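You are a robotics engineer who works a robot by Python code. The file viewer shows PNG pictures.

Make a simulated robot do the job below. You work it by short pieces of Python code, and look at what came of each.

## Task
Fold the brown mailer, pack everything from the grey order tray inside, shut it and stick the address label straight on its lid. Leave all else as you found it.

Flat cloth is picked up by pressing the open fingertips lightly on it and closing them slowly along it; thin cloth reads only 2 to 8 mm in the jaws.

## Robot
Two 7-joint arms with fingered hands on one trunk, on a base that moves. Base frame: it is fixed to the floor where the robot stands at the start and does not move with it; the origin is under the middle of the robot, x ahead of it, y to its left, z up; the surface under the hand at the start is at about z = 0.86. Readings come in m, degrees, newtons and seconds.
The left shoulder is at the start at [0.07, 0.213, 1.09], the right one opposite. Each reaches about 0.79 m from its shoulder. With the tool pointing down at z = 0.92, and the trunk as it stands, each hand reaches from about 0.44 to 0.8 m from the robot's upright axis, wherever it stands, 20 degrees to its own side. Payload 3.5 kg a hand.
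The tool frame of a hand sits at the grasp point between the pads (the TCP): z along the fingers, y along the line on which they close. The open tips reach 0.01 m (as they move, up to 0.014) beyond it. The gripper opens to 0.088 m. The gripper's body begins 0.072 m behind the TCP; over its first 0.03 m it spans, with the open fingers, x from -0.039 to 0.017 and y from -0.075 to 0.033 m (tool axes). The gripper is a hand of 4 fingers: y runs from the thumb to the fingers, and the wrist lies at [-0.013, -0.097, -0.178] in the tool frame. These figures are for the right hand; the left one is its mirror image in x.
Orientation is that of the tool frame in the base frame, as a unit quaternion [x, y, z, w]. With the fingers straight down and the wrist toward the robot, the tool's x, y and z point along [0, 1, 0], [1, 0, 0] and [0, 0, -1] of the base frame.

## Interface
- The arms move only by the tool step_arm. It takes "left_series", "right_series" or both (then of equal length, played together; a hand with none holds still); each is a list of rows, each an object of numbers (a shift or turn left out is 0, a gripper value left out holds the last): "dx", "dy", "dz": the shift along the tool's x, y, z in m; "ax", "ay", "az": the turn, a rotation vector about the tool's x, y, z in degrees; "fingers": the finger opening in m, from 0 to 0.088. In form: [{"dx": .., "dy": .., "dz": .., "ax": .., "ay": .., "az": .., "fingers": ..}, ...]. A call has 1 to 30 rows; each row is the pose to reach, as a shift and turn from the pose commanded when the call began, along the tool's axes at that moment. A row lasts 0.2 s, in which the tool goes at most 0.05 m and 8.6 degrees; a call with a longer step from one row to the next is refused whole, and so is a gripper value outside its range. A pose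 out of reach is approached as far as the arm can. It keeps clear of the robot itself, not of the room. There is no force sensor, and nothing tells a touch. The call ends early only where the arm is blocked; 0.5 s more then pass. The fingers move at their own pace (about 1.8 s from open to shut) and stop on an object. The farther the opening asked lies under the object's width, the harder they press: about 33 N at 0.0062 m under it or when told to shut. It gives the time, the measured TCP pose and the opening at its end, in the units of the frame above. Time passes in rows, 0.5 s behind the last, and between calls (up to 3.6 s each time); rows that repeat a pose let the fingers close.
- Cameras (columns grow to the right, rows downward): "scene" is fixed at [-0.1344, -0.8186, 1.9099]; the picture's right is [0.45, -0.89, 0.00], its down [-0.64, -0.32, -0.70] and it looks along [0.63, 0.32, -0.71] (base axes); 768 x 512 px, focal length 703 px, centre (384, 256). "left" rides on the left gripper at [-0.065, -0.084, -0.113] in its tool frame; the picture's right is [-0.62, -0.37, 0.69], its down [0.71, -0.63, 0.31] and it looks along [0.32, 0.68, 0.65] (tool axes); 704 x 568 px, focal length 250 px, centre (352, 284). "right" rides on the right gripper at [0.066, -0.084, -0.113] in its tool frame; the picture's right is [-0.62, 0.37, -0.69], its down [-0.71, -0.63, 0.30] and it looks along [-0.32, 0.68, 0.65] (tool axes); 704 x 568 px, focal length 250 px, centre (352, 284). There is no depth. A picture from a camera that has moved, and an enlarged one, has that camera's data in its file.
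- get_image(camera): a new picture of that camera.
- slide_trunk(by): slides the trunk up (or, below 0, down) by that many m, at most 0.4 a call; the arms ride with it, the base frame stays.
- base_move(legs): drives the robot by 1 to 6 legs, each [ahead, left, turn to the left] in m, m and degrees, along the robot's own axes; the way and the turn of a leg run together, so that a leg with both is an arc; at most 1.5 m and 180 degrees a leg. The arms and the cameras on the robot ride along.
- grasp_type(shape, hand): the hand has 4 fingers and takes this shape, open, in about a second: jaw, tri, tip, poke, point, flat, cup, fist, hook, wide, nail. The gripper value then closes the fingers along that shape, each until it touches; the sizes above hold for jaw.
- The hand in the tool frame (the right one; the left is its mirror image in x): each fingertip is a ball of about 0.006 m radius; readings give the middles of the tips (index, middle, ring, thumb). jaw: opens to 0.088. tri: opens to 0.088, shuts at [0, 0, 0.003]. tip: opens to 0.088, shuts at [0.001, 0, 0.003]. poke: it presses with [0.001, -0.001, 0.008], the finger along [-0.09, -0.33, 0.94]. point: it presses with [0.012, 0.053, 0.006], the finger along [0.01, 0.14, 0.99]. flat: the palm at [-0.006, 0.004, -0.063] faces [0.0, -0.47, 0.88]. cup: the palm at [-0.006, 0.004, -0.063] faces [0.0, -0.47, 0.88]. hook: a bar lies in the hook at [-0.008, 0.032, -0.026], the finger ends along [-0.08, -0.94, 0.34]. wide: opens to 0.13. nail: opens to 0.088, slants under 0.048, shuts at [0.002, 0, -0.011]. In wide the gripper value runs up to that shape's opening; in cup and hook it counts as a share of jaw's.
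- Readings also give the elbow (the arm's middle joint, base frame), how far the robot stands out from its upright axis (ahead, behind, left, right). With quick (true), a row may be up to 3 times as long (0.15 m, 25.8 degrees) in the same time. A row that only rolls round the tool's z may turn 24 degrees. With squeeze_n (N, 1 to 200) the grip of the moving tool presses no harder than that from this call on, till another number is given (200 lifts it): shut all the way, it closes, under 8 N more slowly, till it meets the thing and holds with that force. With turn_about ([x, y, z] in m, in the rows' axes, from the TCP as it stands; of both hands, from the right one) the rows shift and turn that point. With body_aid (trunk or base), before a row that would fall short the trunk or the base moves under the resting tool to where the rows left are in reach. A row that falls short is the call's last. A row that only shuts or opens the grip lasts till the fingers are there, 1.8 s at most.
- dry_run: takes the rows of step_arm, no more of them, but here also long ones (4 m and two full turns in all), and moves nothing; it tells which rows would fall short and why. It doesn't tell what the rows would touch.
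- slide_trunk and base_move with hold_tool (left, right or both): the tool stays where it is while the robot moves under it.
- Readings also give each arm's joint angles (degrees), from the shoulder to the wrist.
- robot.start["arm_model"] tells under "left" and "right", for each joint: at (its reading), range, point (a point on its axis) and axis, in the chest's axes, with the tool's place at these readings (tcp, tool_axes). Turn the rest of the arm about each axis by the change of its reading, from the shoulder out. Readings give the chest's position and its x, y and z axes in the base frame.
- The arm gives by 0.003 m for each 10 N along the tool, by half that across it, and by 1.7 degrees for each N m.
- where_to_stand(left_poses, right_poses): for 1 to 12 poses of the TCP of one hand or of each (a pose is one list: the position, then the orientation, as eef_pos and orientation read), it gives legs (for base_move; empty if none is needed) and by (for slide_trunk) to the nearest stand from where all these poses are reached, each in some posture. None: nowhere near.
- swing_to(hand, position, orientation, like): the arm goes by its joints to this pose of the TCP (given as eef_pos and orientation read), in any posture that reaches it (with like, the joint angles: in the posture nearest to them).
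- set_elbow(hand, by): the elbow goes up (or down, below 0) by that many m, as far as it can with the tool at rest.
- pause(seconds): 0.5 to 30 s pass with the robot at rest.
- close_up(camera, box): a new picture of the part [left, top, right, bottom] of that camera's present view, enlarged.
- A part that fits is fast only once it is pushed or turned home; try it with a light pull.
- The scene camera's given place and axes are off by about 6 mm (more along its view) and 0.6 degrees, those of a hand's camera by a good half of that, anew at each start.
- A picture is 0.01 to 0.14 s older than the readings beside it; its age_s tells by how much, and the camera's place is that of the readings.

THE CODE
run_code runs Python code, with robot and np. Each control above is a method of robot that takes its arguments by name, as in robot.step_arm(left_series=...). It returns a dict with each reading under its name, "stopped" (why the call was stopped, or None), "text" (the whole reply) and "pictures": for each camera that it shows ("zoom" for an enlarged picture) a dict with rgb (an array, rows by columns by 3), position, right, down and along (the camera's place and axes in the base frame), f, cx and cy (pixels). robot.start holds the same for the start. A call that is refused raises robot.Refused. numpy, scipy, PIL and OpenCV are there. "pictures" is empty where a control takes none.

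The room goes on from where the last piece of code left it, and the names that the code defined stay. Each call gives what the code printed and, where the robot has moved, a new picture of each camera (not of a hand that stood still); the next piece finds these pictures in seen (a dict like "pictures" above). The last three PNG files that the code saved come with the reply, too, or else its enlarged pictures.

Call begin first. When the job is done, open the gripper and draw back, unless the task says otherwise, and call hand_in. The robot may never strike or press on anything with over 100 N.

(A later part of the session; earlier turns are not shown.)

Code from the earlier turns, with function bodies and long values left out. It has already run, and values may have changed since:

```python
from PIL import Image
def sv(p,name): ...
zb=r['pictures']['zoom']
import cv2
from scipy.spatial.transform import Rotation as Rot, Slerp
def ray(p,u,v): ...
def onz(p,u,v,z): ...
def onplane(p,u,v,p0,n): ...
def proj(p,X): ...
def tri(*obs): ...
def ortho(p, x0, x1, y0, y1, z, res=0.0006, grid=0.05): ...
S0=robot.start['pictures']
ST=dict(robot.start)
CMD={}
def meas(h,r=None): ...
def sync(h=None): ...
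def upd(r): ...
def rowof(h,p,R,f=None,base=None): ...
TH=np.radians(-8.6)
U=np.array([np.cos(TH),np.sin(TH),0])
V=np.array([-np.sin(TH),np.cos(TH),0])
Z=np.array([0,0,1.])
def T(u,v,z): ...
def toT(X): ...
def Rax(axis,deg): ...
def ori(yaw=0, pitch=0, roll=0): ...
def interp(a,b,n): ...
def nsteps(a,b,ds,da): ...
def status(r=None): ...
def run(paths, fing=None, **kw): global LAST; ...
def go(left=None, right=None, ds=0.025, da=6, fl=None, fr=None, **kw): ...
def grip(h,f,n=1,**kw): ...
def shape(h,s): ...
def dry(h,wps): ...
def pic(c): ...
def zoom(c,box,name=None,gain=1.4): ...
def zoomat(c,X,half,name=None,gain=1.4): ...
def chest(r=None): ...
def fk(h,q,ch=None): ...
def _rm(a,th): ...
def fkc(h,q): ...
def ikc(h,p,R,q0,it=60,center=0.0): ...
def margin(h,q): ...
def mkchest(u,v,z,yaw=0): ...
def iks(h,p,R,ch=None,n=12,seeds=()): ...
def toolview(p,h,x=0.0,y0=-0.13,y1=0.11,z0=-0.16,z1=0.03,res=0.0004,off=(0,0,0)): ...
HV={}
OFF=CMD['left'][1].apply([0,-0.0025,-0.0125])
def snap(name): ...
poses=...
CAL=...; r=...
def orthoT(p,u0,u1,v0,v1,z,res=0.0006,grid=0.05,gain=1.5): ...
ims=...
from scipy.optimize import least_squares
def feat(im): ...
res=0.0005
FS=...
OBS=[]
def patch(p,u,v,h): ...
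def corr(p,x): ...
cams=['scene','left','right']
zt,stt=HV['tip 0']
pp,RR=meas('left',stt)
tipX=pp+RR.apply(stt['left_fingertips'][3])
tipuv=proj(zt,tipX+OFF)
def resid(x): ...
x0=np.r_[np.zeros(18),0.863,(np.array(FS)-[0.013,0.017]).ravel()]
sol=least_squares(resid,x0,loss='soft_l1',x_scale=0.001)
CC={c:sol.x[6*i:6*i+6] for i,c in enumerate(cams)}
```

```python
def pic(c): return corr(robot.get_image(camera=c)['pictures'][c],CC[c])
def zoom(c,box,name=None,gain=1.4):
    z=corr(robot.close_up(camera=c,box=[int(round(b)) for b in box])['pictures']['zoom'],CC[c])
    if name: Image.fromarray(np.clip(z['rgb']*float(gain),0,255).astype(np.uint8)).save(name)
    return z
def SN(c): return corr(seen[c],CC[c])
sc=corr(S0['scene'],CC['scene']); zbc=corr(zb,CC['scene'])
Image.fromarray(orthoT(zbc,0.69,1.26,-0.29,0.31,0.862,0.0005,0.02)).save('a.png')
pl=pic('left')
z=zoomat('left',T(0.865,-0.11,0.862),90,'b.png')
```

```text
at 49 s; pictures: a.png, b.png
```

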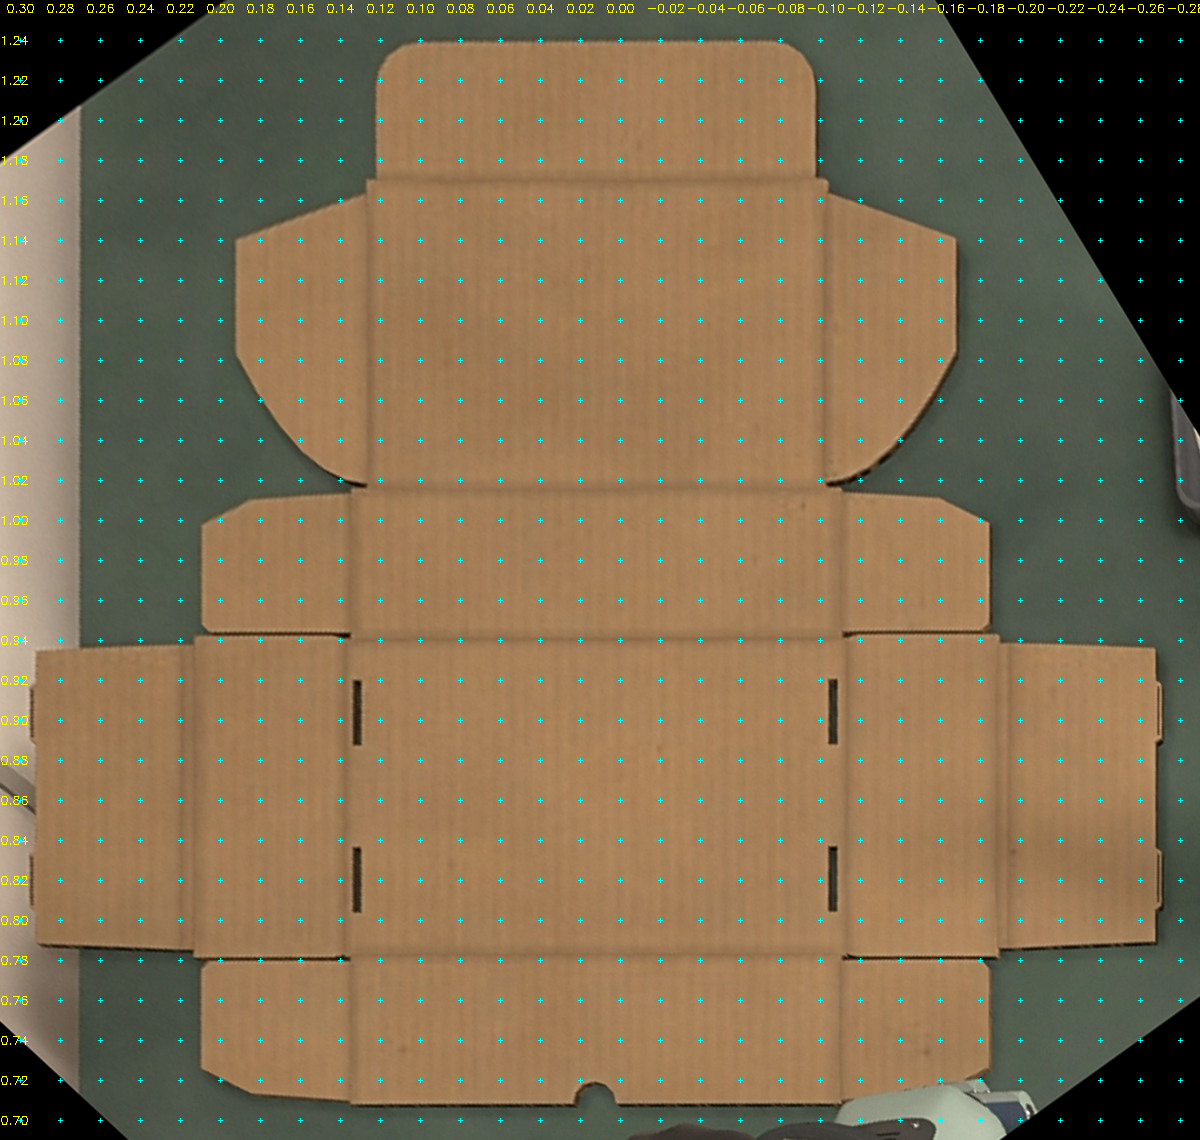

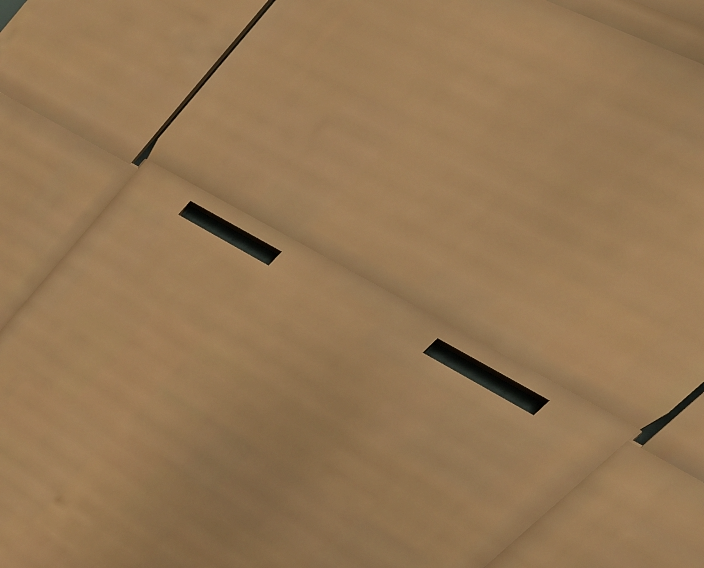

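```python
def tips(h,r=None):
    r=r or ST; p,R=meas(h,r); return toT(p+R.apply(r[h+'_fingertips']))
def wait(s=0.5): return upd(robot.pause(seconds=s))
# ---- mailer model; box frame: a = toward lid, b = left, origin at the base centre, top face
A0,B0,HW=0.0785,0.1255,0.075
def rect(a0,a1,b0,b1): return [(a0,b0),(a0,b1),(a1,b1),(a1,b0)]
PAN={'base':(None,None,None,rect(-A0,A0,-B0,B0))}
PAN['F']=('base',(-A0,0),(-1,0),[(-A0,-.1225),(-A0,.1225),(-A0-HW,.1225),(-A0-HW,.01),(-A0-HW+.01,.006),(-A0-HW+.01,-.006),(-A0-HW,-.01),(-A0-HW,-.1225)])
PAN['B']=('base',(A0,0),(1,0),rect(A0,A0+HW,-.1225,.1225))
PAN['lid']=('B',(A0+HW,0),(1,0),rect(A0+HW,.308,-.1145,.1145))
PAN['tuck']=('lid',(.308,0),(1,0),[(.308,-.11),(.308,.11),(.36,.11),(.372,.104),(.3775,.092),(.3775,-.092),(.372,-.104),(.36,-.11)])
for s,n in ((1,'L'),(-1,'R')):
    PAN['eF'+n]=('F',(0,s*.1225),(0,s),[(-.082,s*.1225),(-.082,s*.197),(-.136,s*.197),(-.148,s*.173),(-.152,s*.1225)])
    PAN['eB'+n]=('B',(0,s*.1225),(0,s),[(.082,s*.1225),(.082,s*.197),(.136,s*.197),(.148,s*.173),(.152,s*.1225)])
    PAN['w'+n]=('lid',(0,s*.1145),(0,s),[(.1555,s*.1145),(.16,s*.129),(.174,s*.148),(.195,s*.165),(.221,s*.18),(.279,s*.18),(.301,s*.1145)])
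    PAN['S'+n]=('base',(0,s*B0),(0,s),rect(-.081,.081,s*B0,s*.2005))
    PAN['sp'+n]=('S'+n,(0,s*.2005),(0,s),rect(-.0765,.0765,s*.2005,s*.2065))
    PAN['I'+n]=('sp'+n,(0,s*.2065),(0,s),[(-.0765,s*.2065),(.0765,s*.2065),(.0735,s*.28),(.057,s*.28),(.056,s*.283),(.028,s*.283),(.027,s*.28),(-.027,s*.28),(-.028,s*.283),(-.056,s*.283),(-.057,s*.28),(-.0735,s*.28)])
BOX=dict(u=0.862,v=0.0123,yaw=0.0,z=0.862,**{k:0.0 for k in PAN if k!='base'})
def boxR(B): return Rax(Z,np.degrees(TH)+B['yaw'])
def BX(a,b,z,B=None):
    B=B or BOX; return T(B['u'],B['v'],B['z'])+boxR(B).apply([a,b,z])
def toB(X,B=None):
    B=B or BOX; return boxR(B).inv().apply(np.array(X)-T(B['u'],B['v'],B['z']))
HZ=-0.0013
def panT(n,B):
    par,pt,d,_=PAN[n]
    if par is None: return boxR(B).as_matrix(),T(B['u'],B['v'],B['z'])
    R,t=panT(par,B); ax=np.cross([d[0],d[1],0],[0,0,1.]); Q=_rm(ax,np.radians(B[n])); p=np.array([pt[0],pt[1],HZ])
    return R@Q,t+R@(p-Q@p)
def PP(n,a,b,off=0.0,B=None):
    R,t=panT(n,B or BOX); return R@np.array([a,b,off])+t
def poly(n,B=None,off=0.0):
    R,t=panT(n,B or BOX); return np.array([[a,b,off] for a,b in PAN[n][3]])@R.T+t
def overlay(p,B=None,name=None,gain=1.5,only=None):
    im=np.clip(p['rgb']*float(gain),0,255).astype(np.uint8).copy()
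    for n in (only or PAN):
        X=poly(n,B)
        for i in range(len(X)):
            seg=np.linspace(X[i],X[(i+1)%len(X)],2)
            if ((seg-p['position'])@p['along']).min()<0.02: continue
            uv=(proj(p,seg)-0.5)*16
            if np.abs(uv).max()>1e6: continue
            cv2.line(im,tuple(uv[0].astype(int)),tuple(uv[1].astype(int)),(0,255,255),1,cv2.LINE_AA,4)
    if name: Image.fromarray(im).save(name)
    return im
go(left=(T(0.83,0.012,0.90),ori(-10)),right=(T(0.74,-0.2,0.98),ori(30))); status(); wait(1); status()
print(tips('left'))
for z in [0.878,0.875,0.873,0.871,0.869,0.867]:
    go(left=(T(0.83,0.012,z),None),ds=0.01); wait(0.5)
    print(z,toT(meas('left')[0]),tips('left')[:,2],np.array(ST['left_fingertips'])[[0,1,3]].ravel())
overlay(pic('right'),name='a.png');
```

```text
L T [0.8286 0.0127 0.902 ] err [-1.4  0.7  2. ] deg 0.5 w 0.0866 q [109.2, 6.1, 23.4, 67.1, 14.5, -5.1, -22.1] elb [0.51 0.11 1.26]
R T [ 0.7382 -0.199   0.9818] err [-1.9  1.   1.8] deg 0.3 w 0.0875 q [133.6, -2.1, 9.4, 95.4, -8.5, -3.9, -20.7] elb [ 0.46 -0.32  1.37]
L T [0.8288 0.0128 0.902 ] err [-1.2  0.7  2. ] deg 0.4 w 0.0866 q [109.2, 6.1, 23.4, 67.1, 14.5, -5.2, -22.1] elb [0.51 0.11 1.26]
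R T [ 0.7384 -0.199   0.9815] err [-1.7  0.9  1.5] deg 0.3 w 0.0875 q [133.6, -2.1, 9.4, 95.3, -8.4, -3.9, -20.6] elb [ 0.46 -0.32  1.37]
[[ 0.8771 -0.0002  0.9002]
 [ 0.8785  0.0131  0.8988]
 [ 0.8827  0.0265  0.9016]
 [ 0.7795  0.0217  0.9005]]
0.878 [0.8296 0.0124 0.8777] [0.8759 0.8745 0.8773 0.8762] [-0.0045  0.0498  0.0021  0.0089  0.0489  0.0034  0.0003 -0.0501  0.0013]
0.875 [0.8297 0.0129 0.8768] [0.875  0.8736 0.8764 0.8753] [-0.0045  0.0498  0.0021  0.0089  0.0489  0.0034  0.0003 -0.0501  0.0013]
0.873 [0.8304 0.0122 0.8733] [0.8715 0.8701 0.8729 0.8718] [-0.0045  0.0498  0.0021  0.0089  0.0489  0.0034  0.0003 -0.0501  0.0013]
0.871 [0.8288 0.0124 0.8723] [0.8706 0.8697 0.8721 0.8706] [-0.0045  0.0498  0.0021  0.0093  0.05    0.003   0.0003 -0.0501  0.0013]
0.869 [0.8297 0.0136 0.8717] [0.8702 0.8693 0.8716 0.8698] [-0.0045  0.0498  0.0021  0.0093  0.05    0.003   0.0003 -0.0501  0.0013]
0.867 [0.8296 0.0136 0.8712] [0.87   0.8694 0.8716 0.869 ] [-0.0045  0.0498  0.0021  0.0095  0.0499  0.0027  0.0003 -0.0501  0.0013]
at 60 s; pictures: scene, right, left, a.png
```

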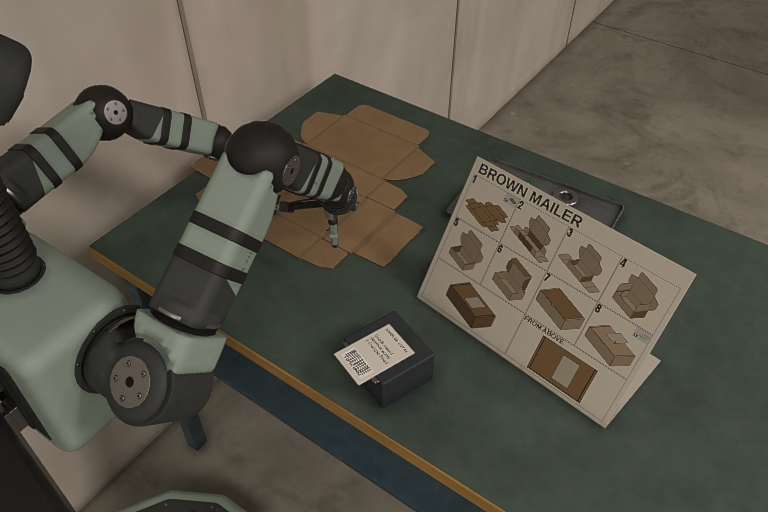

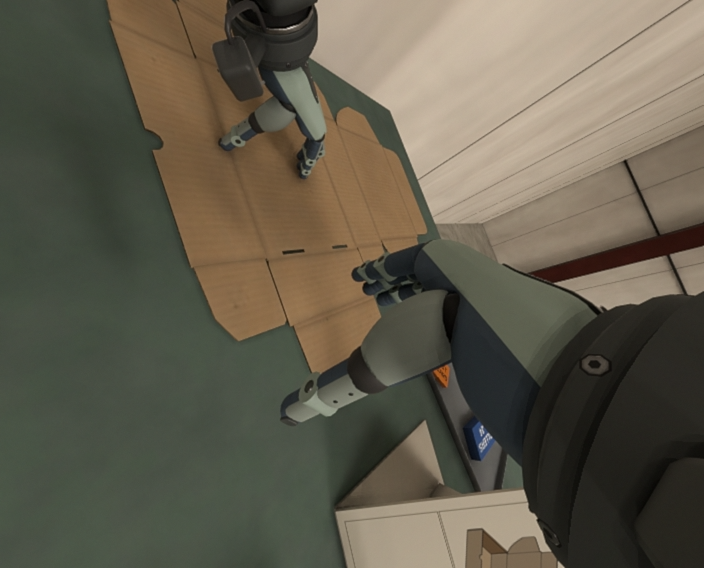

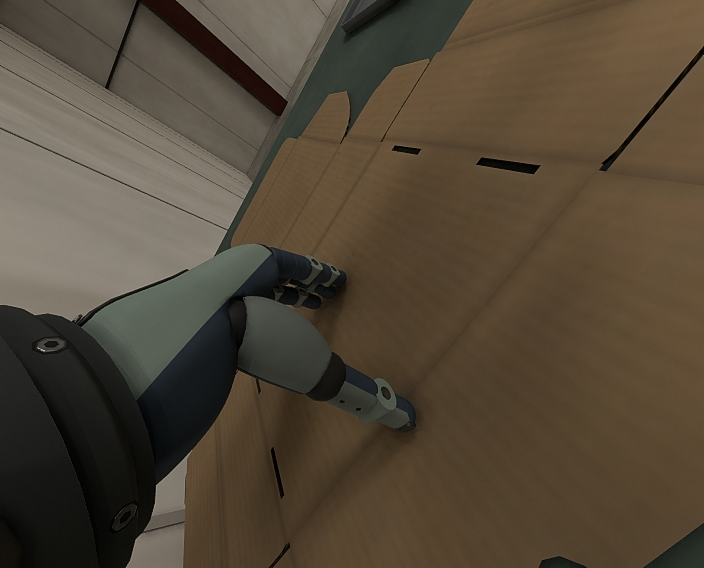

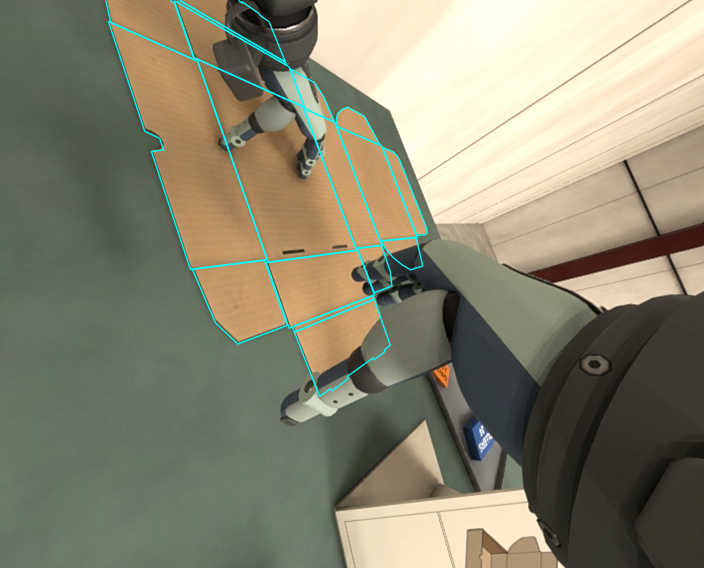

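```python
go(left=(T(0.83,0.012,0.868),None))
tl=(T(0.67,-0.023,0.868),ori(-10)); tr=(T(0.60,-0.24,1.02),ori(30))
print(dry('left',[tl]),dry('right',[tr]))
go(left=tl,right=tr,ds=0.01); wait(); status(); print(tips('left'))
BOX['u']-=0.16; BOX['v']-=0.035
overlay(pic('right'),name='a.png');
```

```text
every row is in reach every row is in reach
L T [ 0.6693 -0.0222  0.8714] err [-0.7  0.8  3.3] deg 1.1 w 0.0802 q [118.2, 7.8, 27.1, 109.5, 21.9, 26.8, -9.5] elb [0.5  0.12 1.3 ]
R T [ 0.5962 -0.2398  1.0224] err [-3.9  0.1  2.3] deg 0.3 w 0.0875 q [157.0, 3.7, 6.2, 131.5, -10.2, 7.5, -25.9] elb [ 0.37 -0.35  1.45]
[[ 0.7177 -0.0351  0.8702]
 [ 0.7199 -0.0219  0.8694]
 [ 0.7232 -0.0084  0.8718]
 [ 0.6201 -0.0133  0.8692]]
at 65 s; pictures: scene, right, left, a.png
```

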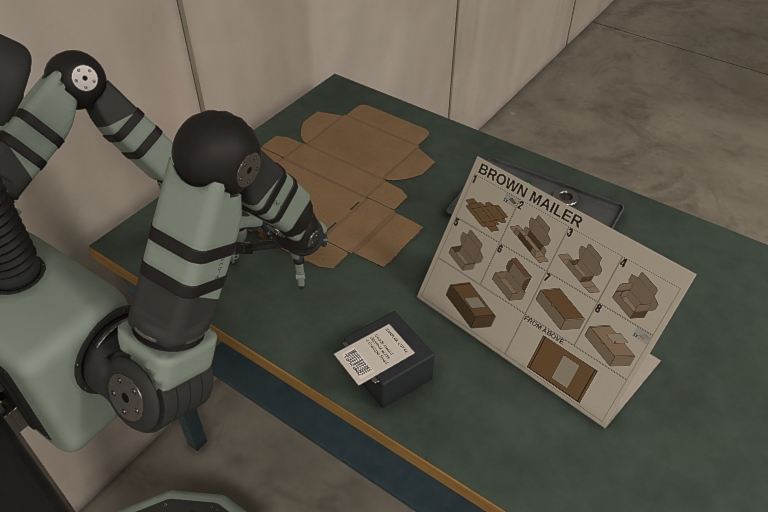

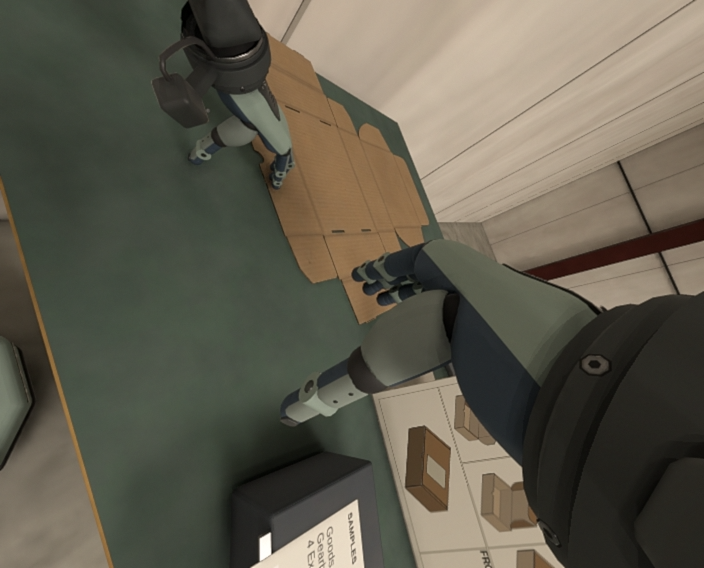

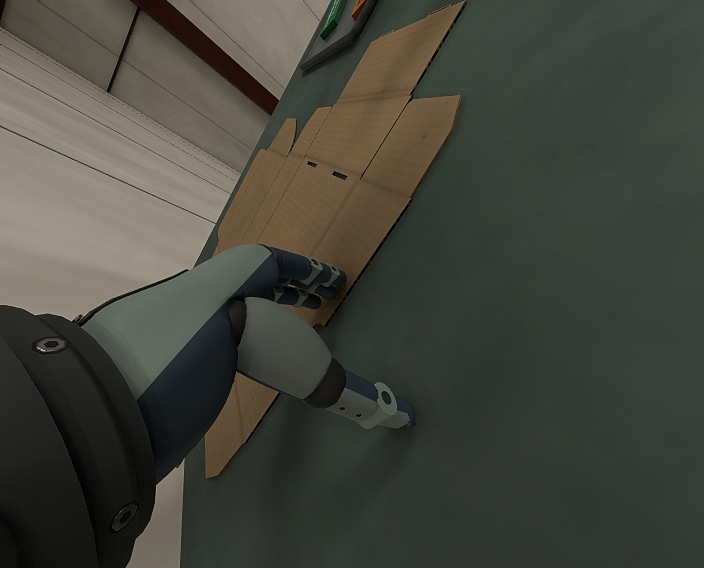

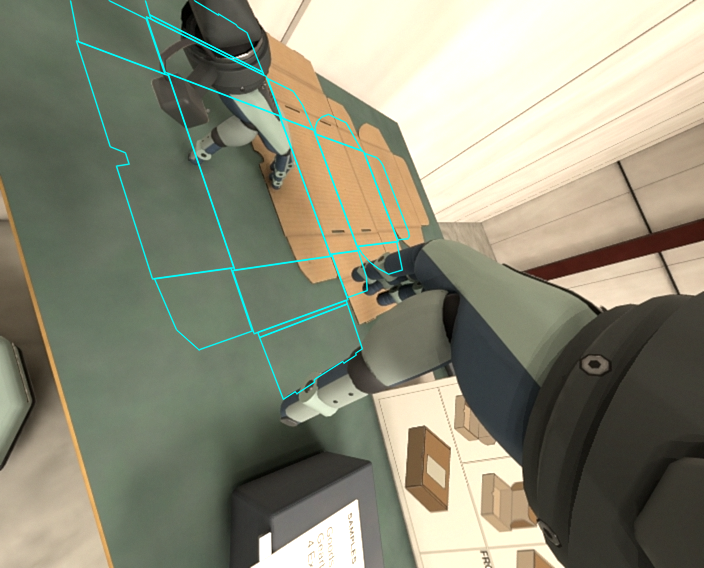

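```python
BOX['u']+=0.16; BOX['v']+=0.035
go(left=(T(0.68,-0.02,0.92),None))
shape('left','flat'); print(ST['left_fingertips'])
def tcp_for(h,X,R,k=1,local=None):
    # TCP position that puts fingertip k (or a tool-frame point) at X
    loc=np.array(ST[h+'_fingertips'][k] if local is None else local)
    return np.array(X)-R.apply(loc)
R=ori(-10,0)
go(left=(tcp_for('left',T(0.86,0.012,0.89),R),R),right=(T(0.70,-0.22,0.97),ori(40))); wait(); print(tips('left'))
for z in [0.875,0.871,0.868,0.865,0.862]:
    go(left=(tcp_for('left',T(0.86,0.012,z),R,local=[0.0089,0.0848,-0.0118]),R),ds=0.01); wait(0.5)
    print(z,toT(meas('left')[0]-CMD['left'][0]),tips('left')[:,2],np.array(ST['left_fingertips'])[[0,1,2]].ravel())
z=zoomat('right',T(0.85,0.012,0.88),60,'a.png')
```

```text
[[-0.0089, 0.0754, -0.0148], [0.0088, 0.0849, -0.0137], [0.0274, 0.0783, -0.0157], [-0.0415, 0.0439, -0.0382]]
[[ 0.8508 -0.0019  0.8955]
 [ 0.8639  0.0161  0.8943]
 [ 0.8597  0.0353  0.8984]
 [ 0.8147 -0.0197  0.9164]]
0.875 [-0.0002  0.0035  0.0012] [0.8815 0.881  0.8851 0.9031] [-0.0087  0.0783 -0.0168  0.0098  0.0892 -0.0163  0.0279  0.0817 -0.0205]
0.871 [-0.0004  0.0019  0.0019] [0.8793 0.8777 0.8818 0.8998] [-0.009   0.0778 -0.0179  0.0098  0.0892 -0.0163  0.0279  0.0817 -0.0205]
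0.868 [0.0012 0.0017 0.0011] [0.8741 0.8739 0.878  0.896 ] [-0.0093  0.0779 -0.0165  0.0098  0.0892 -0.0163  0.0279  0.0817 -0.0205]
0.865 [-0.0014  0.0023  0.0005] [0.8721 0.8703 0.8744 0.8924] [-0.0092  0.0793 -0.0181  0.0098  0.0892 -0.0163  0.0279  0.0817 -0.0205]
0.862 [-0.001   0.002   0.0016] [0.8696 0.8697 0.8725 0.8905] [-0.0092  0.0793 -0.0175  0.0093  0.0893 -0.0176  0.0279  0.0817 -0.0205]
at 78 s; pictures: scene, right, left, a.png
```

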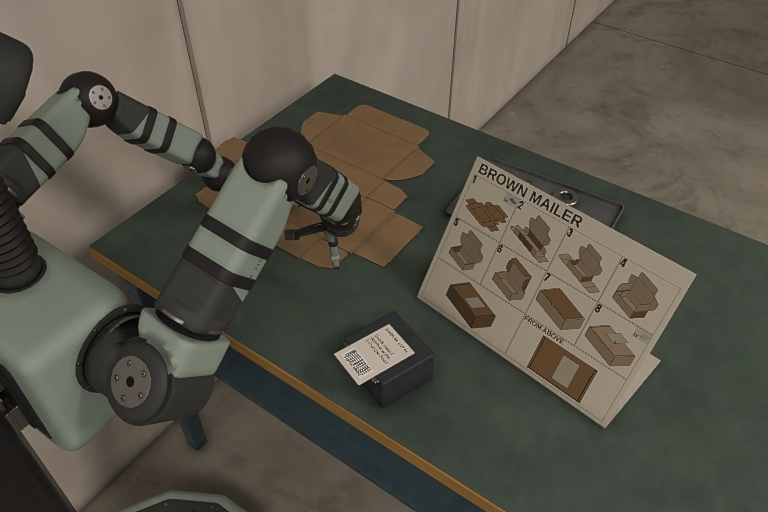

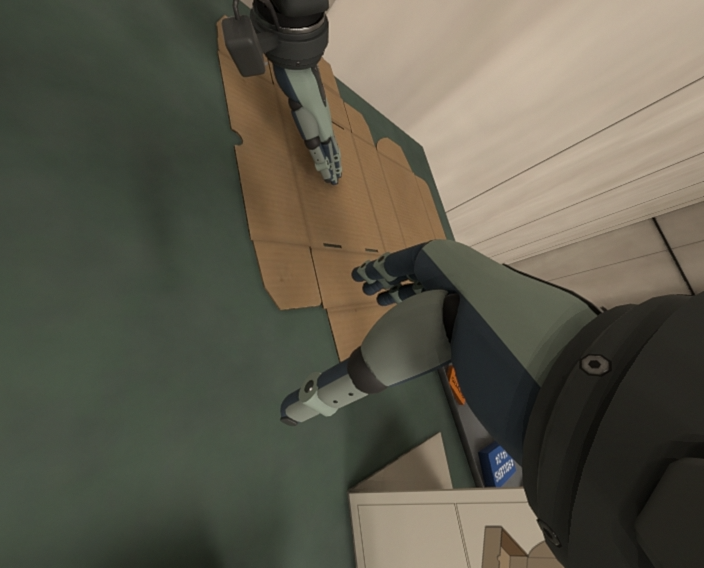

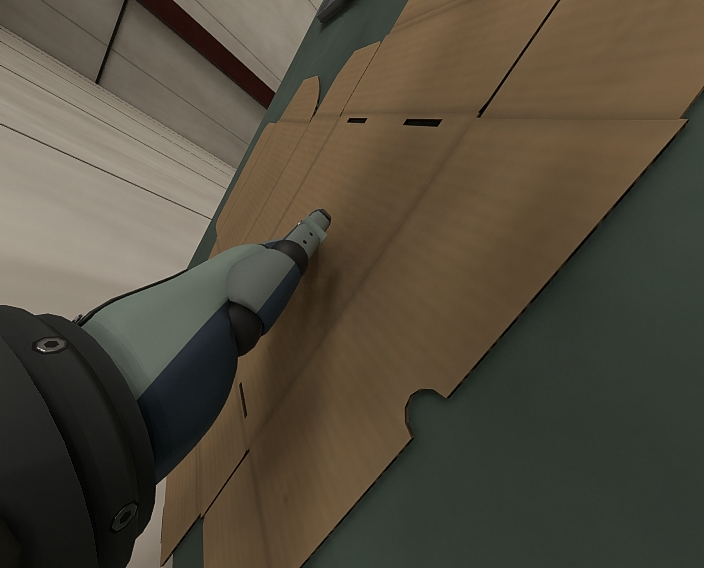

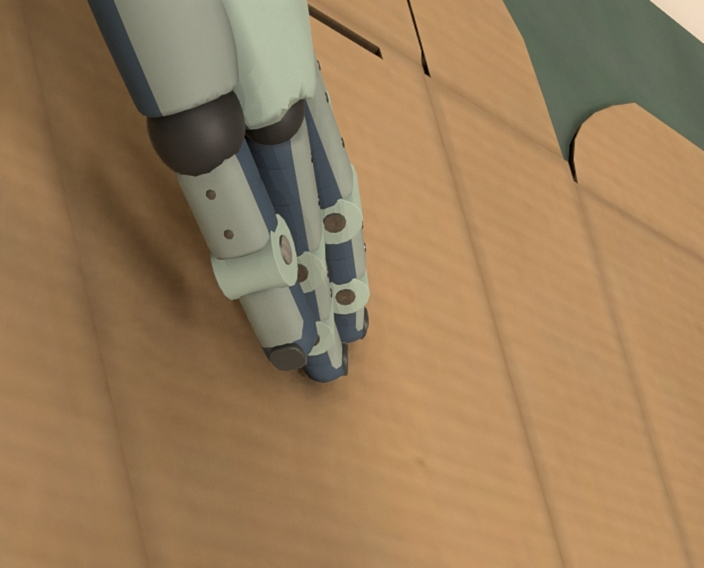

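```python
LOC=[0.0089,0.0848,-0.0118]
go(left=(tcp_for('left',T(0.86,0.012,0.857),R,local=LOC),R),ds=0.01); wait(0.5)
print(toT(meas('left')[0]-CMD['left'][0]),tips('left'),np.array(ST['left_fingertips'])[[0,1,2]].ravel())
go(left=(tcp_for('left',T(0.82,0.003,0.857),R,local=LOC),R),ds=0.008); wait(0.5)
print(toT(meas('left')[0]-CMD['left'][0]),tips('left'),np.array(ST['left_fingertips'])[[0,1,2]].ravel())
overlay(pic('right'),name='a.png');
```

```text
[0.0008 0.0023 0.0032] [[ 0.8509 -0.003   0.8681]
 [ 0.8642  0.0133  0.8662]
 [ 0.8606  0.0336  0.8706]
 [ 0.8152 -0.0213  0.888 ]] [-0.0098  0.0785 -0.0179  0.0086  0.0887 -0.0159  0.0279  0.0817 -0.0205]
[0.0002 0.003  0.0028] [[ 0.8134 -0.0119  0.8693]
 [ 0.8262  0.0047  0.8665]
 [ 0.8202  0.0254  0.8697]
 [ 0.775  -0.0296  0.8872]] [-0.01    0.0815 -0.0201  0.0086  0.0912 -0.0172  0.0279  0.0817 -0.0205]
at 81 s; pictures: scene, left, a.png
```

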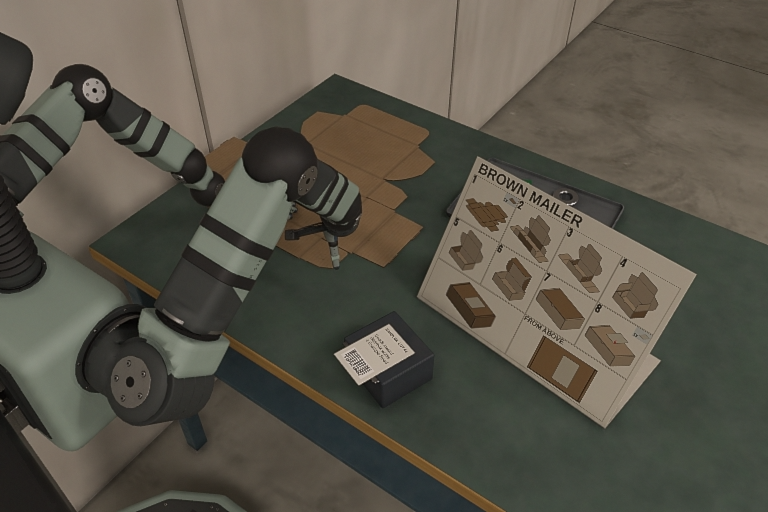

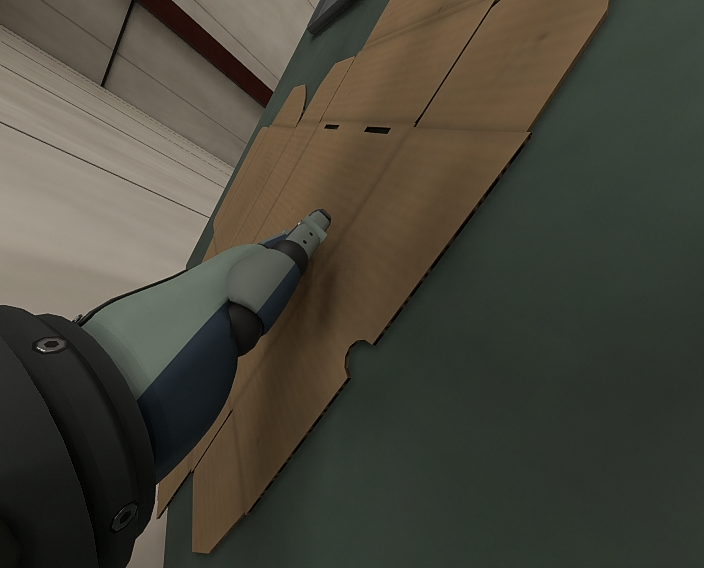

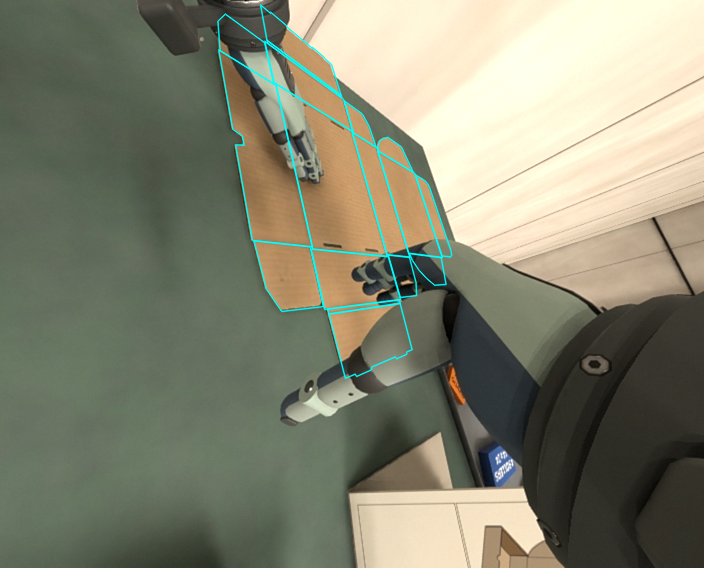

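```python
BOX['z']=0.863
go(left=(CMD['left'][0]+[0,0,0.05],None))
shape('left','jaw'); grip('left',0.02)
shape('right','nail'); grip('right',0.045); print(ST['right_fingertips'])
RL=ori(-50); RR_=ori(10,10)
TH_LOC=np.array(ST['right_fingertips'][3])
tl=(T(0.84,0.05,0.90),RL); tr=(tcp_for('right',T(0.693,-0.075,0.90),RR_,local=TH_LOC),RR_)
print(dry('left',[tl]),dry('right',[tr]))
go(left=tl,right=tr); status()
go(left=(T(0.84,0.05,0.869),RL),right=(tcp_for('right',T(0.693,-0.075,0.875),RR_,local=TH_LOC),RR_),ds=0.01); wait(); status()
for z in [0.871,0.868,0.866,0.864]:
    go(right=(tcp_for('right',T(0.693,-0.075,z),RR_,local=TH_LOC),RR_),ds=0.01); wait(0.5)
    print(z,toT(meas('right')[0]-CMD['right'][0]),tips('right')[[0,3]].ravel(),ST['right_fingertips'][3])
z=zoomat('left',T(0.705,-0.075,0.875),60,'a.png',1.7)
```

```text
[[0.0, 0.0287, -0.0111], [-0.0077, -0.0033, -0.0385], [-0.0213, -0.0063, -0.047], [0.0002, -0.0286, -0.0109]]
every row is in reach every row is in reach
L T [0.8407 0.0528 0.8998] err [ 0.6  2.8 -0.2] deg 0.3 w 0.0199 q [96.1, 12.9, 20.9, 38.5, -13.9, -39.5, -53.5] elb [0.51 0.15 1.19]
R T [ 0.7185 -0.0683  0.8965] err [-4.2  1.6  2.2] deg 0.3 w 0.0446 q [115.5, -16.1, 34.3, 89.1, 32.7, 21.6, 7.1] elb [ 0.48 -0.24  1.29]
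L T [0.8417 0.0523 0.873 ] err [1.7 2.2 4. ] deg 0.0 w 0.0207 q [90.0, 11.8, 22.5, 31.4, -14.2, -40.8, -54.3] elb [0.51 0.15 1.16]
R T [ 0.7191 -0.0682  0.8706] err [-3.6  1.7  1.3] deg 0.2 w 0.0446 q [108.1, -12.7, 38.1, 85.3, 35.5, 25.6, 0.6] elb [ 0.5  -0.25  1.26]
0.871 [-0.0027  0.0008  0.0034] [ 0.7456 -0.065   0.8846  0.6903 -0.0741  0.8745] [0.0002, -0.0286, -0.0109]
0.868 [-0.0023  0.0012  0.0029] [ 0.746  -0.0645  0.8811  0.6908 -0.0737  0.871 ] [0.0002, -0.0286, -0.0109]
0.866 [-0.0022  0.0012  0.0022] [ 0.7461 -0.0645  0.8784  0.6909 -0.0736  0.8683] [0.0002, -0.0286, -0.0109]
0.864 [-0.0028  0.0017  0.0022] [ 0.7454 -0.064   0.8765  0.6902 -0.0732  0.8663] [0.0002, -0.0286, -0.0109]
at 97 s; pictures: scene, right, left, a.png
```

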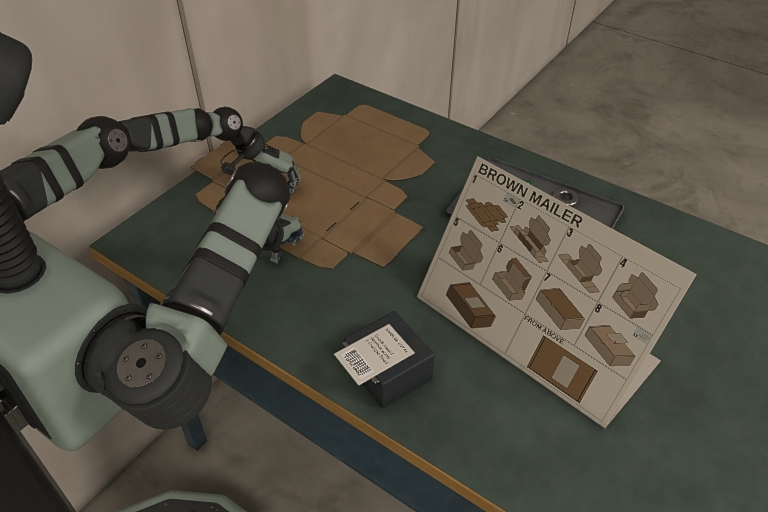

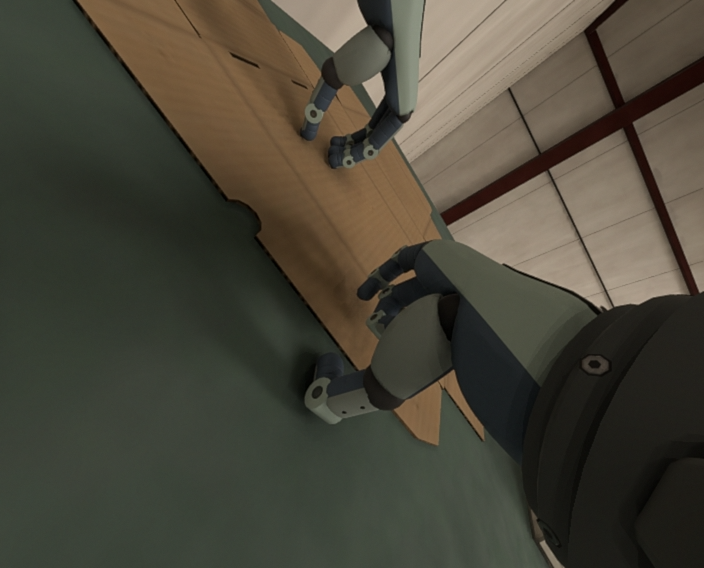

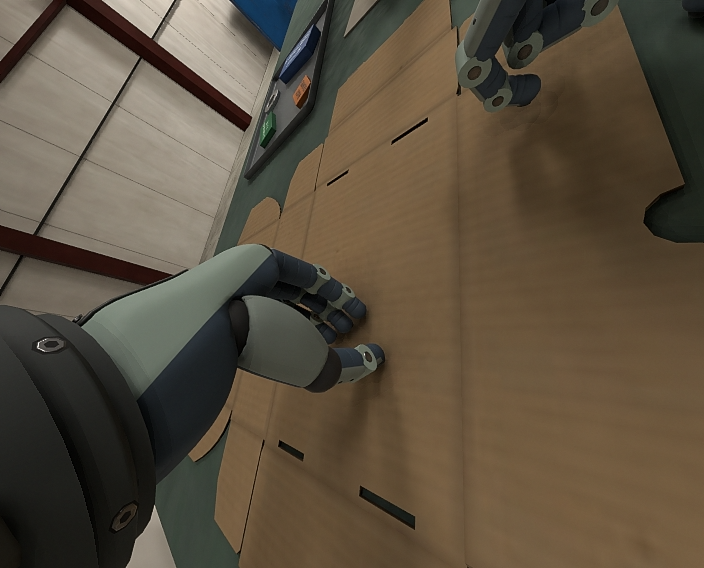

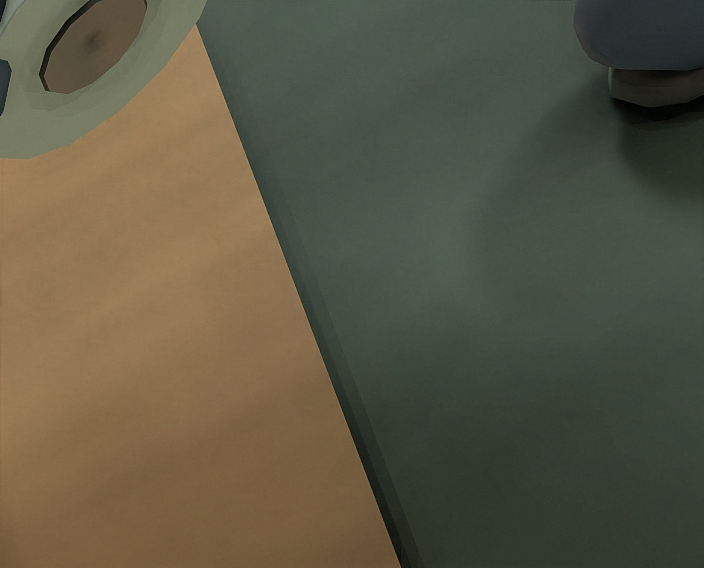

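```python
def rep(h,k=None):
    t=tips(h); print(h[0],'cmd',toT(CMD[h][0]),'err',(toT(meas(h)[0]-CMD[h][0])*1000).round(1),'idx',t[0],'mid',t[1],'thumb',t[3],'w',ST[h+'_gripper_width'])
for z in [0.862,0.860]:
    go(right=(tcp_for('right',T(0.693,-0.075,z),RR_,local=TH_LOC),RR_),ds=0.01); wait(0.5); rep('right'); print(ST['right_fingertips'][3])
ims=[]
for u in [0.703,0.709,0.715,0.722]:
    go(right=(tcp_for('right',T(u,-0.075,0.861),RR_,local=TH_LOC),RR_),ds=0.003); wait(0.5); rep('right'); print(ST['right_fingertips'][3])
    ims.append(np.clip(zoom('right',[280,315,400,412])['rgb']*1.6,0,255).astype(np.uint8))
Image.fromarray(np.vstack([np.hstack(ims[:2]),np.hstack(ims[2:])])).save('a.png')
```

```text
r cmd [ 0.7226 -0.07    0.8562] err [-3.   2.1  4.4] idx [ 0.7452 -0.0636  0.8767] mid [ 0.7113 -0.0771  0.898 ] thumb [ 0.6902 -0.073   0.8673] w 0.0449
[-0.0001, -0.0283, -0.0117]
r cmd [ 0.7226 -0.07    0.8542] err [-2.8  2.2  6.3] idx [ 0.7455 -0.0635  0.8765] mid [ 0.7116 -0.0771  0.8979] thumb [ 0.6904 -0.073   0.8673] w 0.0447
[-0.0001, -0.0283, -0.0117]
r cmd [ 0.7326 -0.07    0.8552] err [-4.1  2.8  4.8] idx [ 0.7542 -0.0629  0.876 ] mid [ 0.7203 -0.0765  0.8974] thumb [ 0.6991 -0.0725  0.8667] w 0.0444
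[-0.0001, -0.0283, -0.0117]
r cmd [ 0.7386 -0.07    0.8552] err [-4.3  2.3  5.4] idx [ 0.76   -0.0632  0.8766] mid [ 0.7261 -0.0769  0.898 ] thumb [ 0.7039 -0.0736  0.8656] w 0.0457
[-0.0005, -0.0297, -0.0102]
r cmd [ 0.7446 -0.07    0.8552] err [-4.9  2.6  5.9] idx [ 0.7653 -0.063   0.877 ] mid [ 0.7315 -0.0767  0.8985] thumb [ 0.709  -0.0721  0.8669] w 0.0453
[0.0007, -0.0297, -0.0109]
r cmd [ 0.7516 -0.07    0.8552] err [-4.7  1.6  4.1] idx [ 0.7725 -0.0641  0.8753] mid [ 0.7387 -0.0776  0.8967] thumb [ 0.7169 -0.0727  0.8651] w 0.0444
[0.0009, -0.0289, -0.0108]
at 105 s; pictures: scene, right, a.png
```

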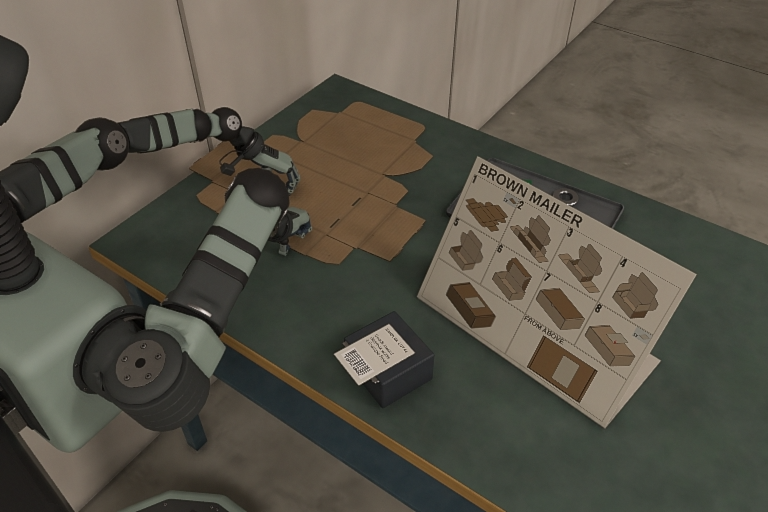

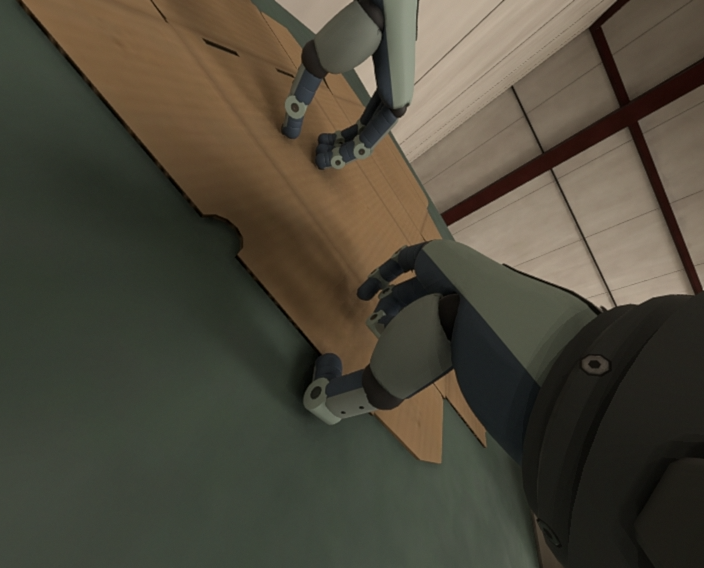

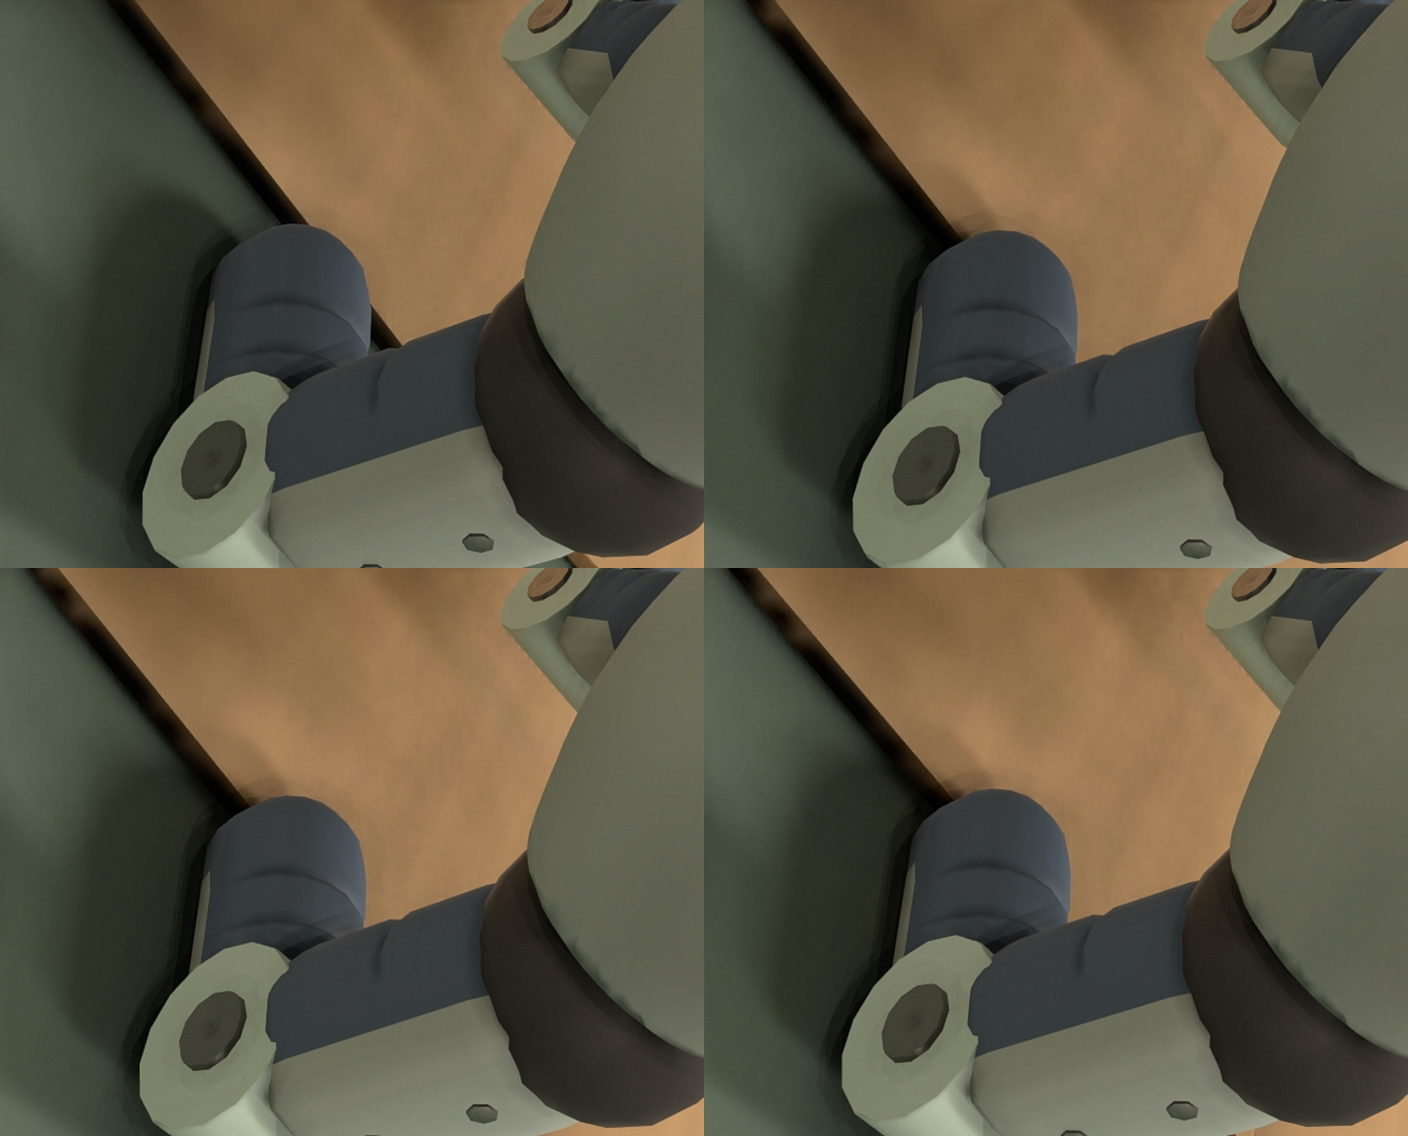

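```python
ims=[]
for u,z in [(0.724,0.866),(0.726,0.870),(0.728,0.875),(0.731,0.882)]:
    go(right=(tcp_for('right',T(u,-0.075,z),RR_,local=TH_LOC),RR_),ds=0.003); wait(0.5); rep('right'); print(ST['right_fingertips'][3])
    ims.append(np.clip(zoom('right',[220,220,440,412])['rgb']*1.6,0,255).astype(np.uint8))
Image.fromarray(np.vstack([np.hstack(ims[:2]),np.hstack(ims[2:])])).save('a.png')
```

```text
r cmd [ 0.7536 -0.07    0.8602] err [-1.7  1.   1.9] idx [ 0.7775 -0.0646  0.8782] mid [ 0.7436 -0.0783  0.8995] thumb [ 0.7226 -0.0736  0.8678] w 0.0448
[0.0005, -0.0283, -0.0107]
r cmd [ 0.7556 -0.07    0.8642] err [-0.6 -0.2  2.1] idx [ 0.7806 -0.0659  0.8824] mid [ 0.7466 -0.0795  0.9037] thumb [ 0.7257 -0.0748  0.8719] w 0.0442
[0.0005, -0.0283, -0.0107]
r cmd [ 0.7576 -0.07    0.8692] err [-1.3 -0.   2.5] idx [ 0.7819 -0.0657  0.8878] mid [ 0.7479 -0.0793  0.9091] thumb [ 0.7263 -0.0748  0.8774] w 0.0446
[0.0005, -0.029, -0.0109]
r cmd [ 0.7606 -0.07    0.8762] err [0.5 0.6 2. ] idx [ 0.7867 -0.0651  0.8943] mid [ 0.7527 -0.0786  0.9156] thumb [ 0.7311 -0.0741  0.8839] w 0.0446
[0.0005, -0.029, -0.0109]
at 111 s; pictures: scene, right, a.png
```

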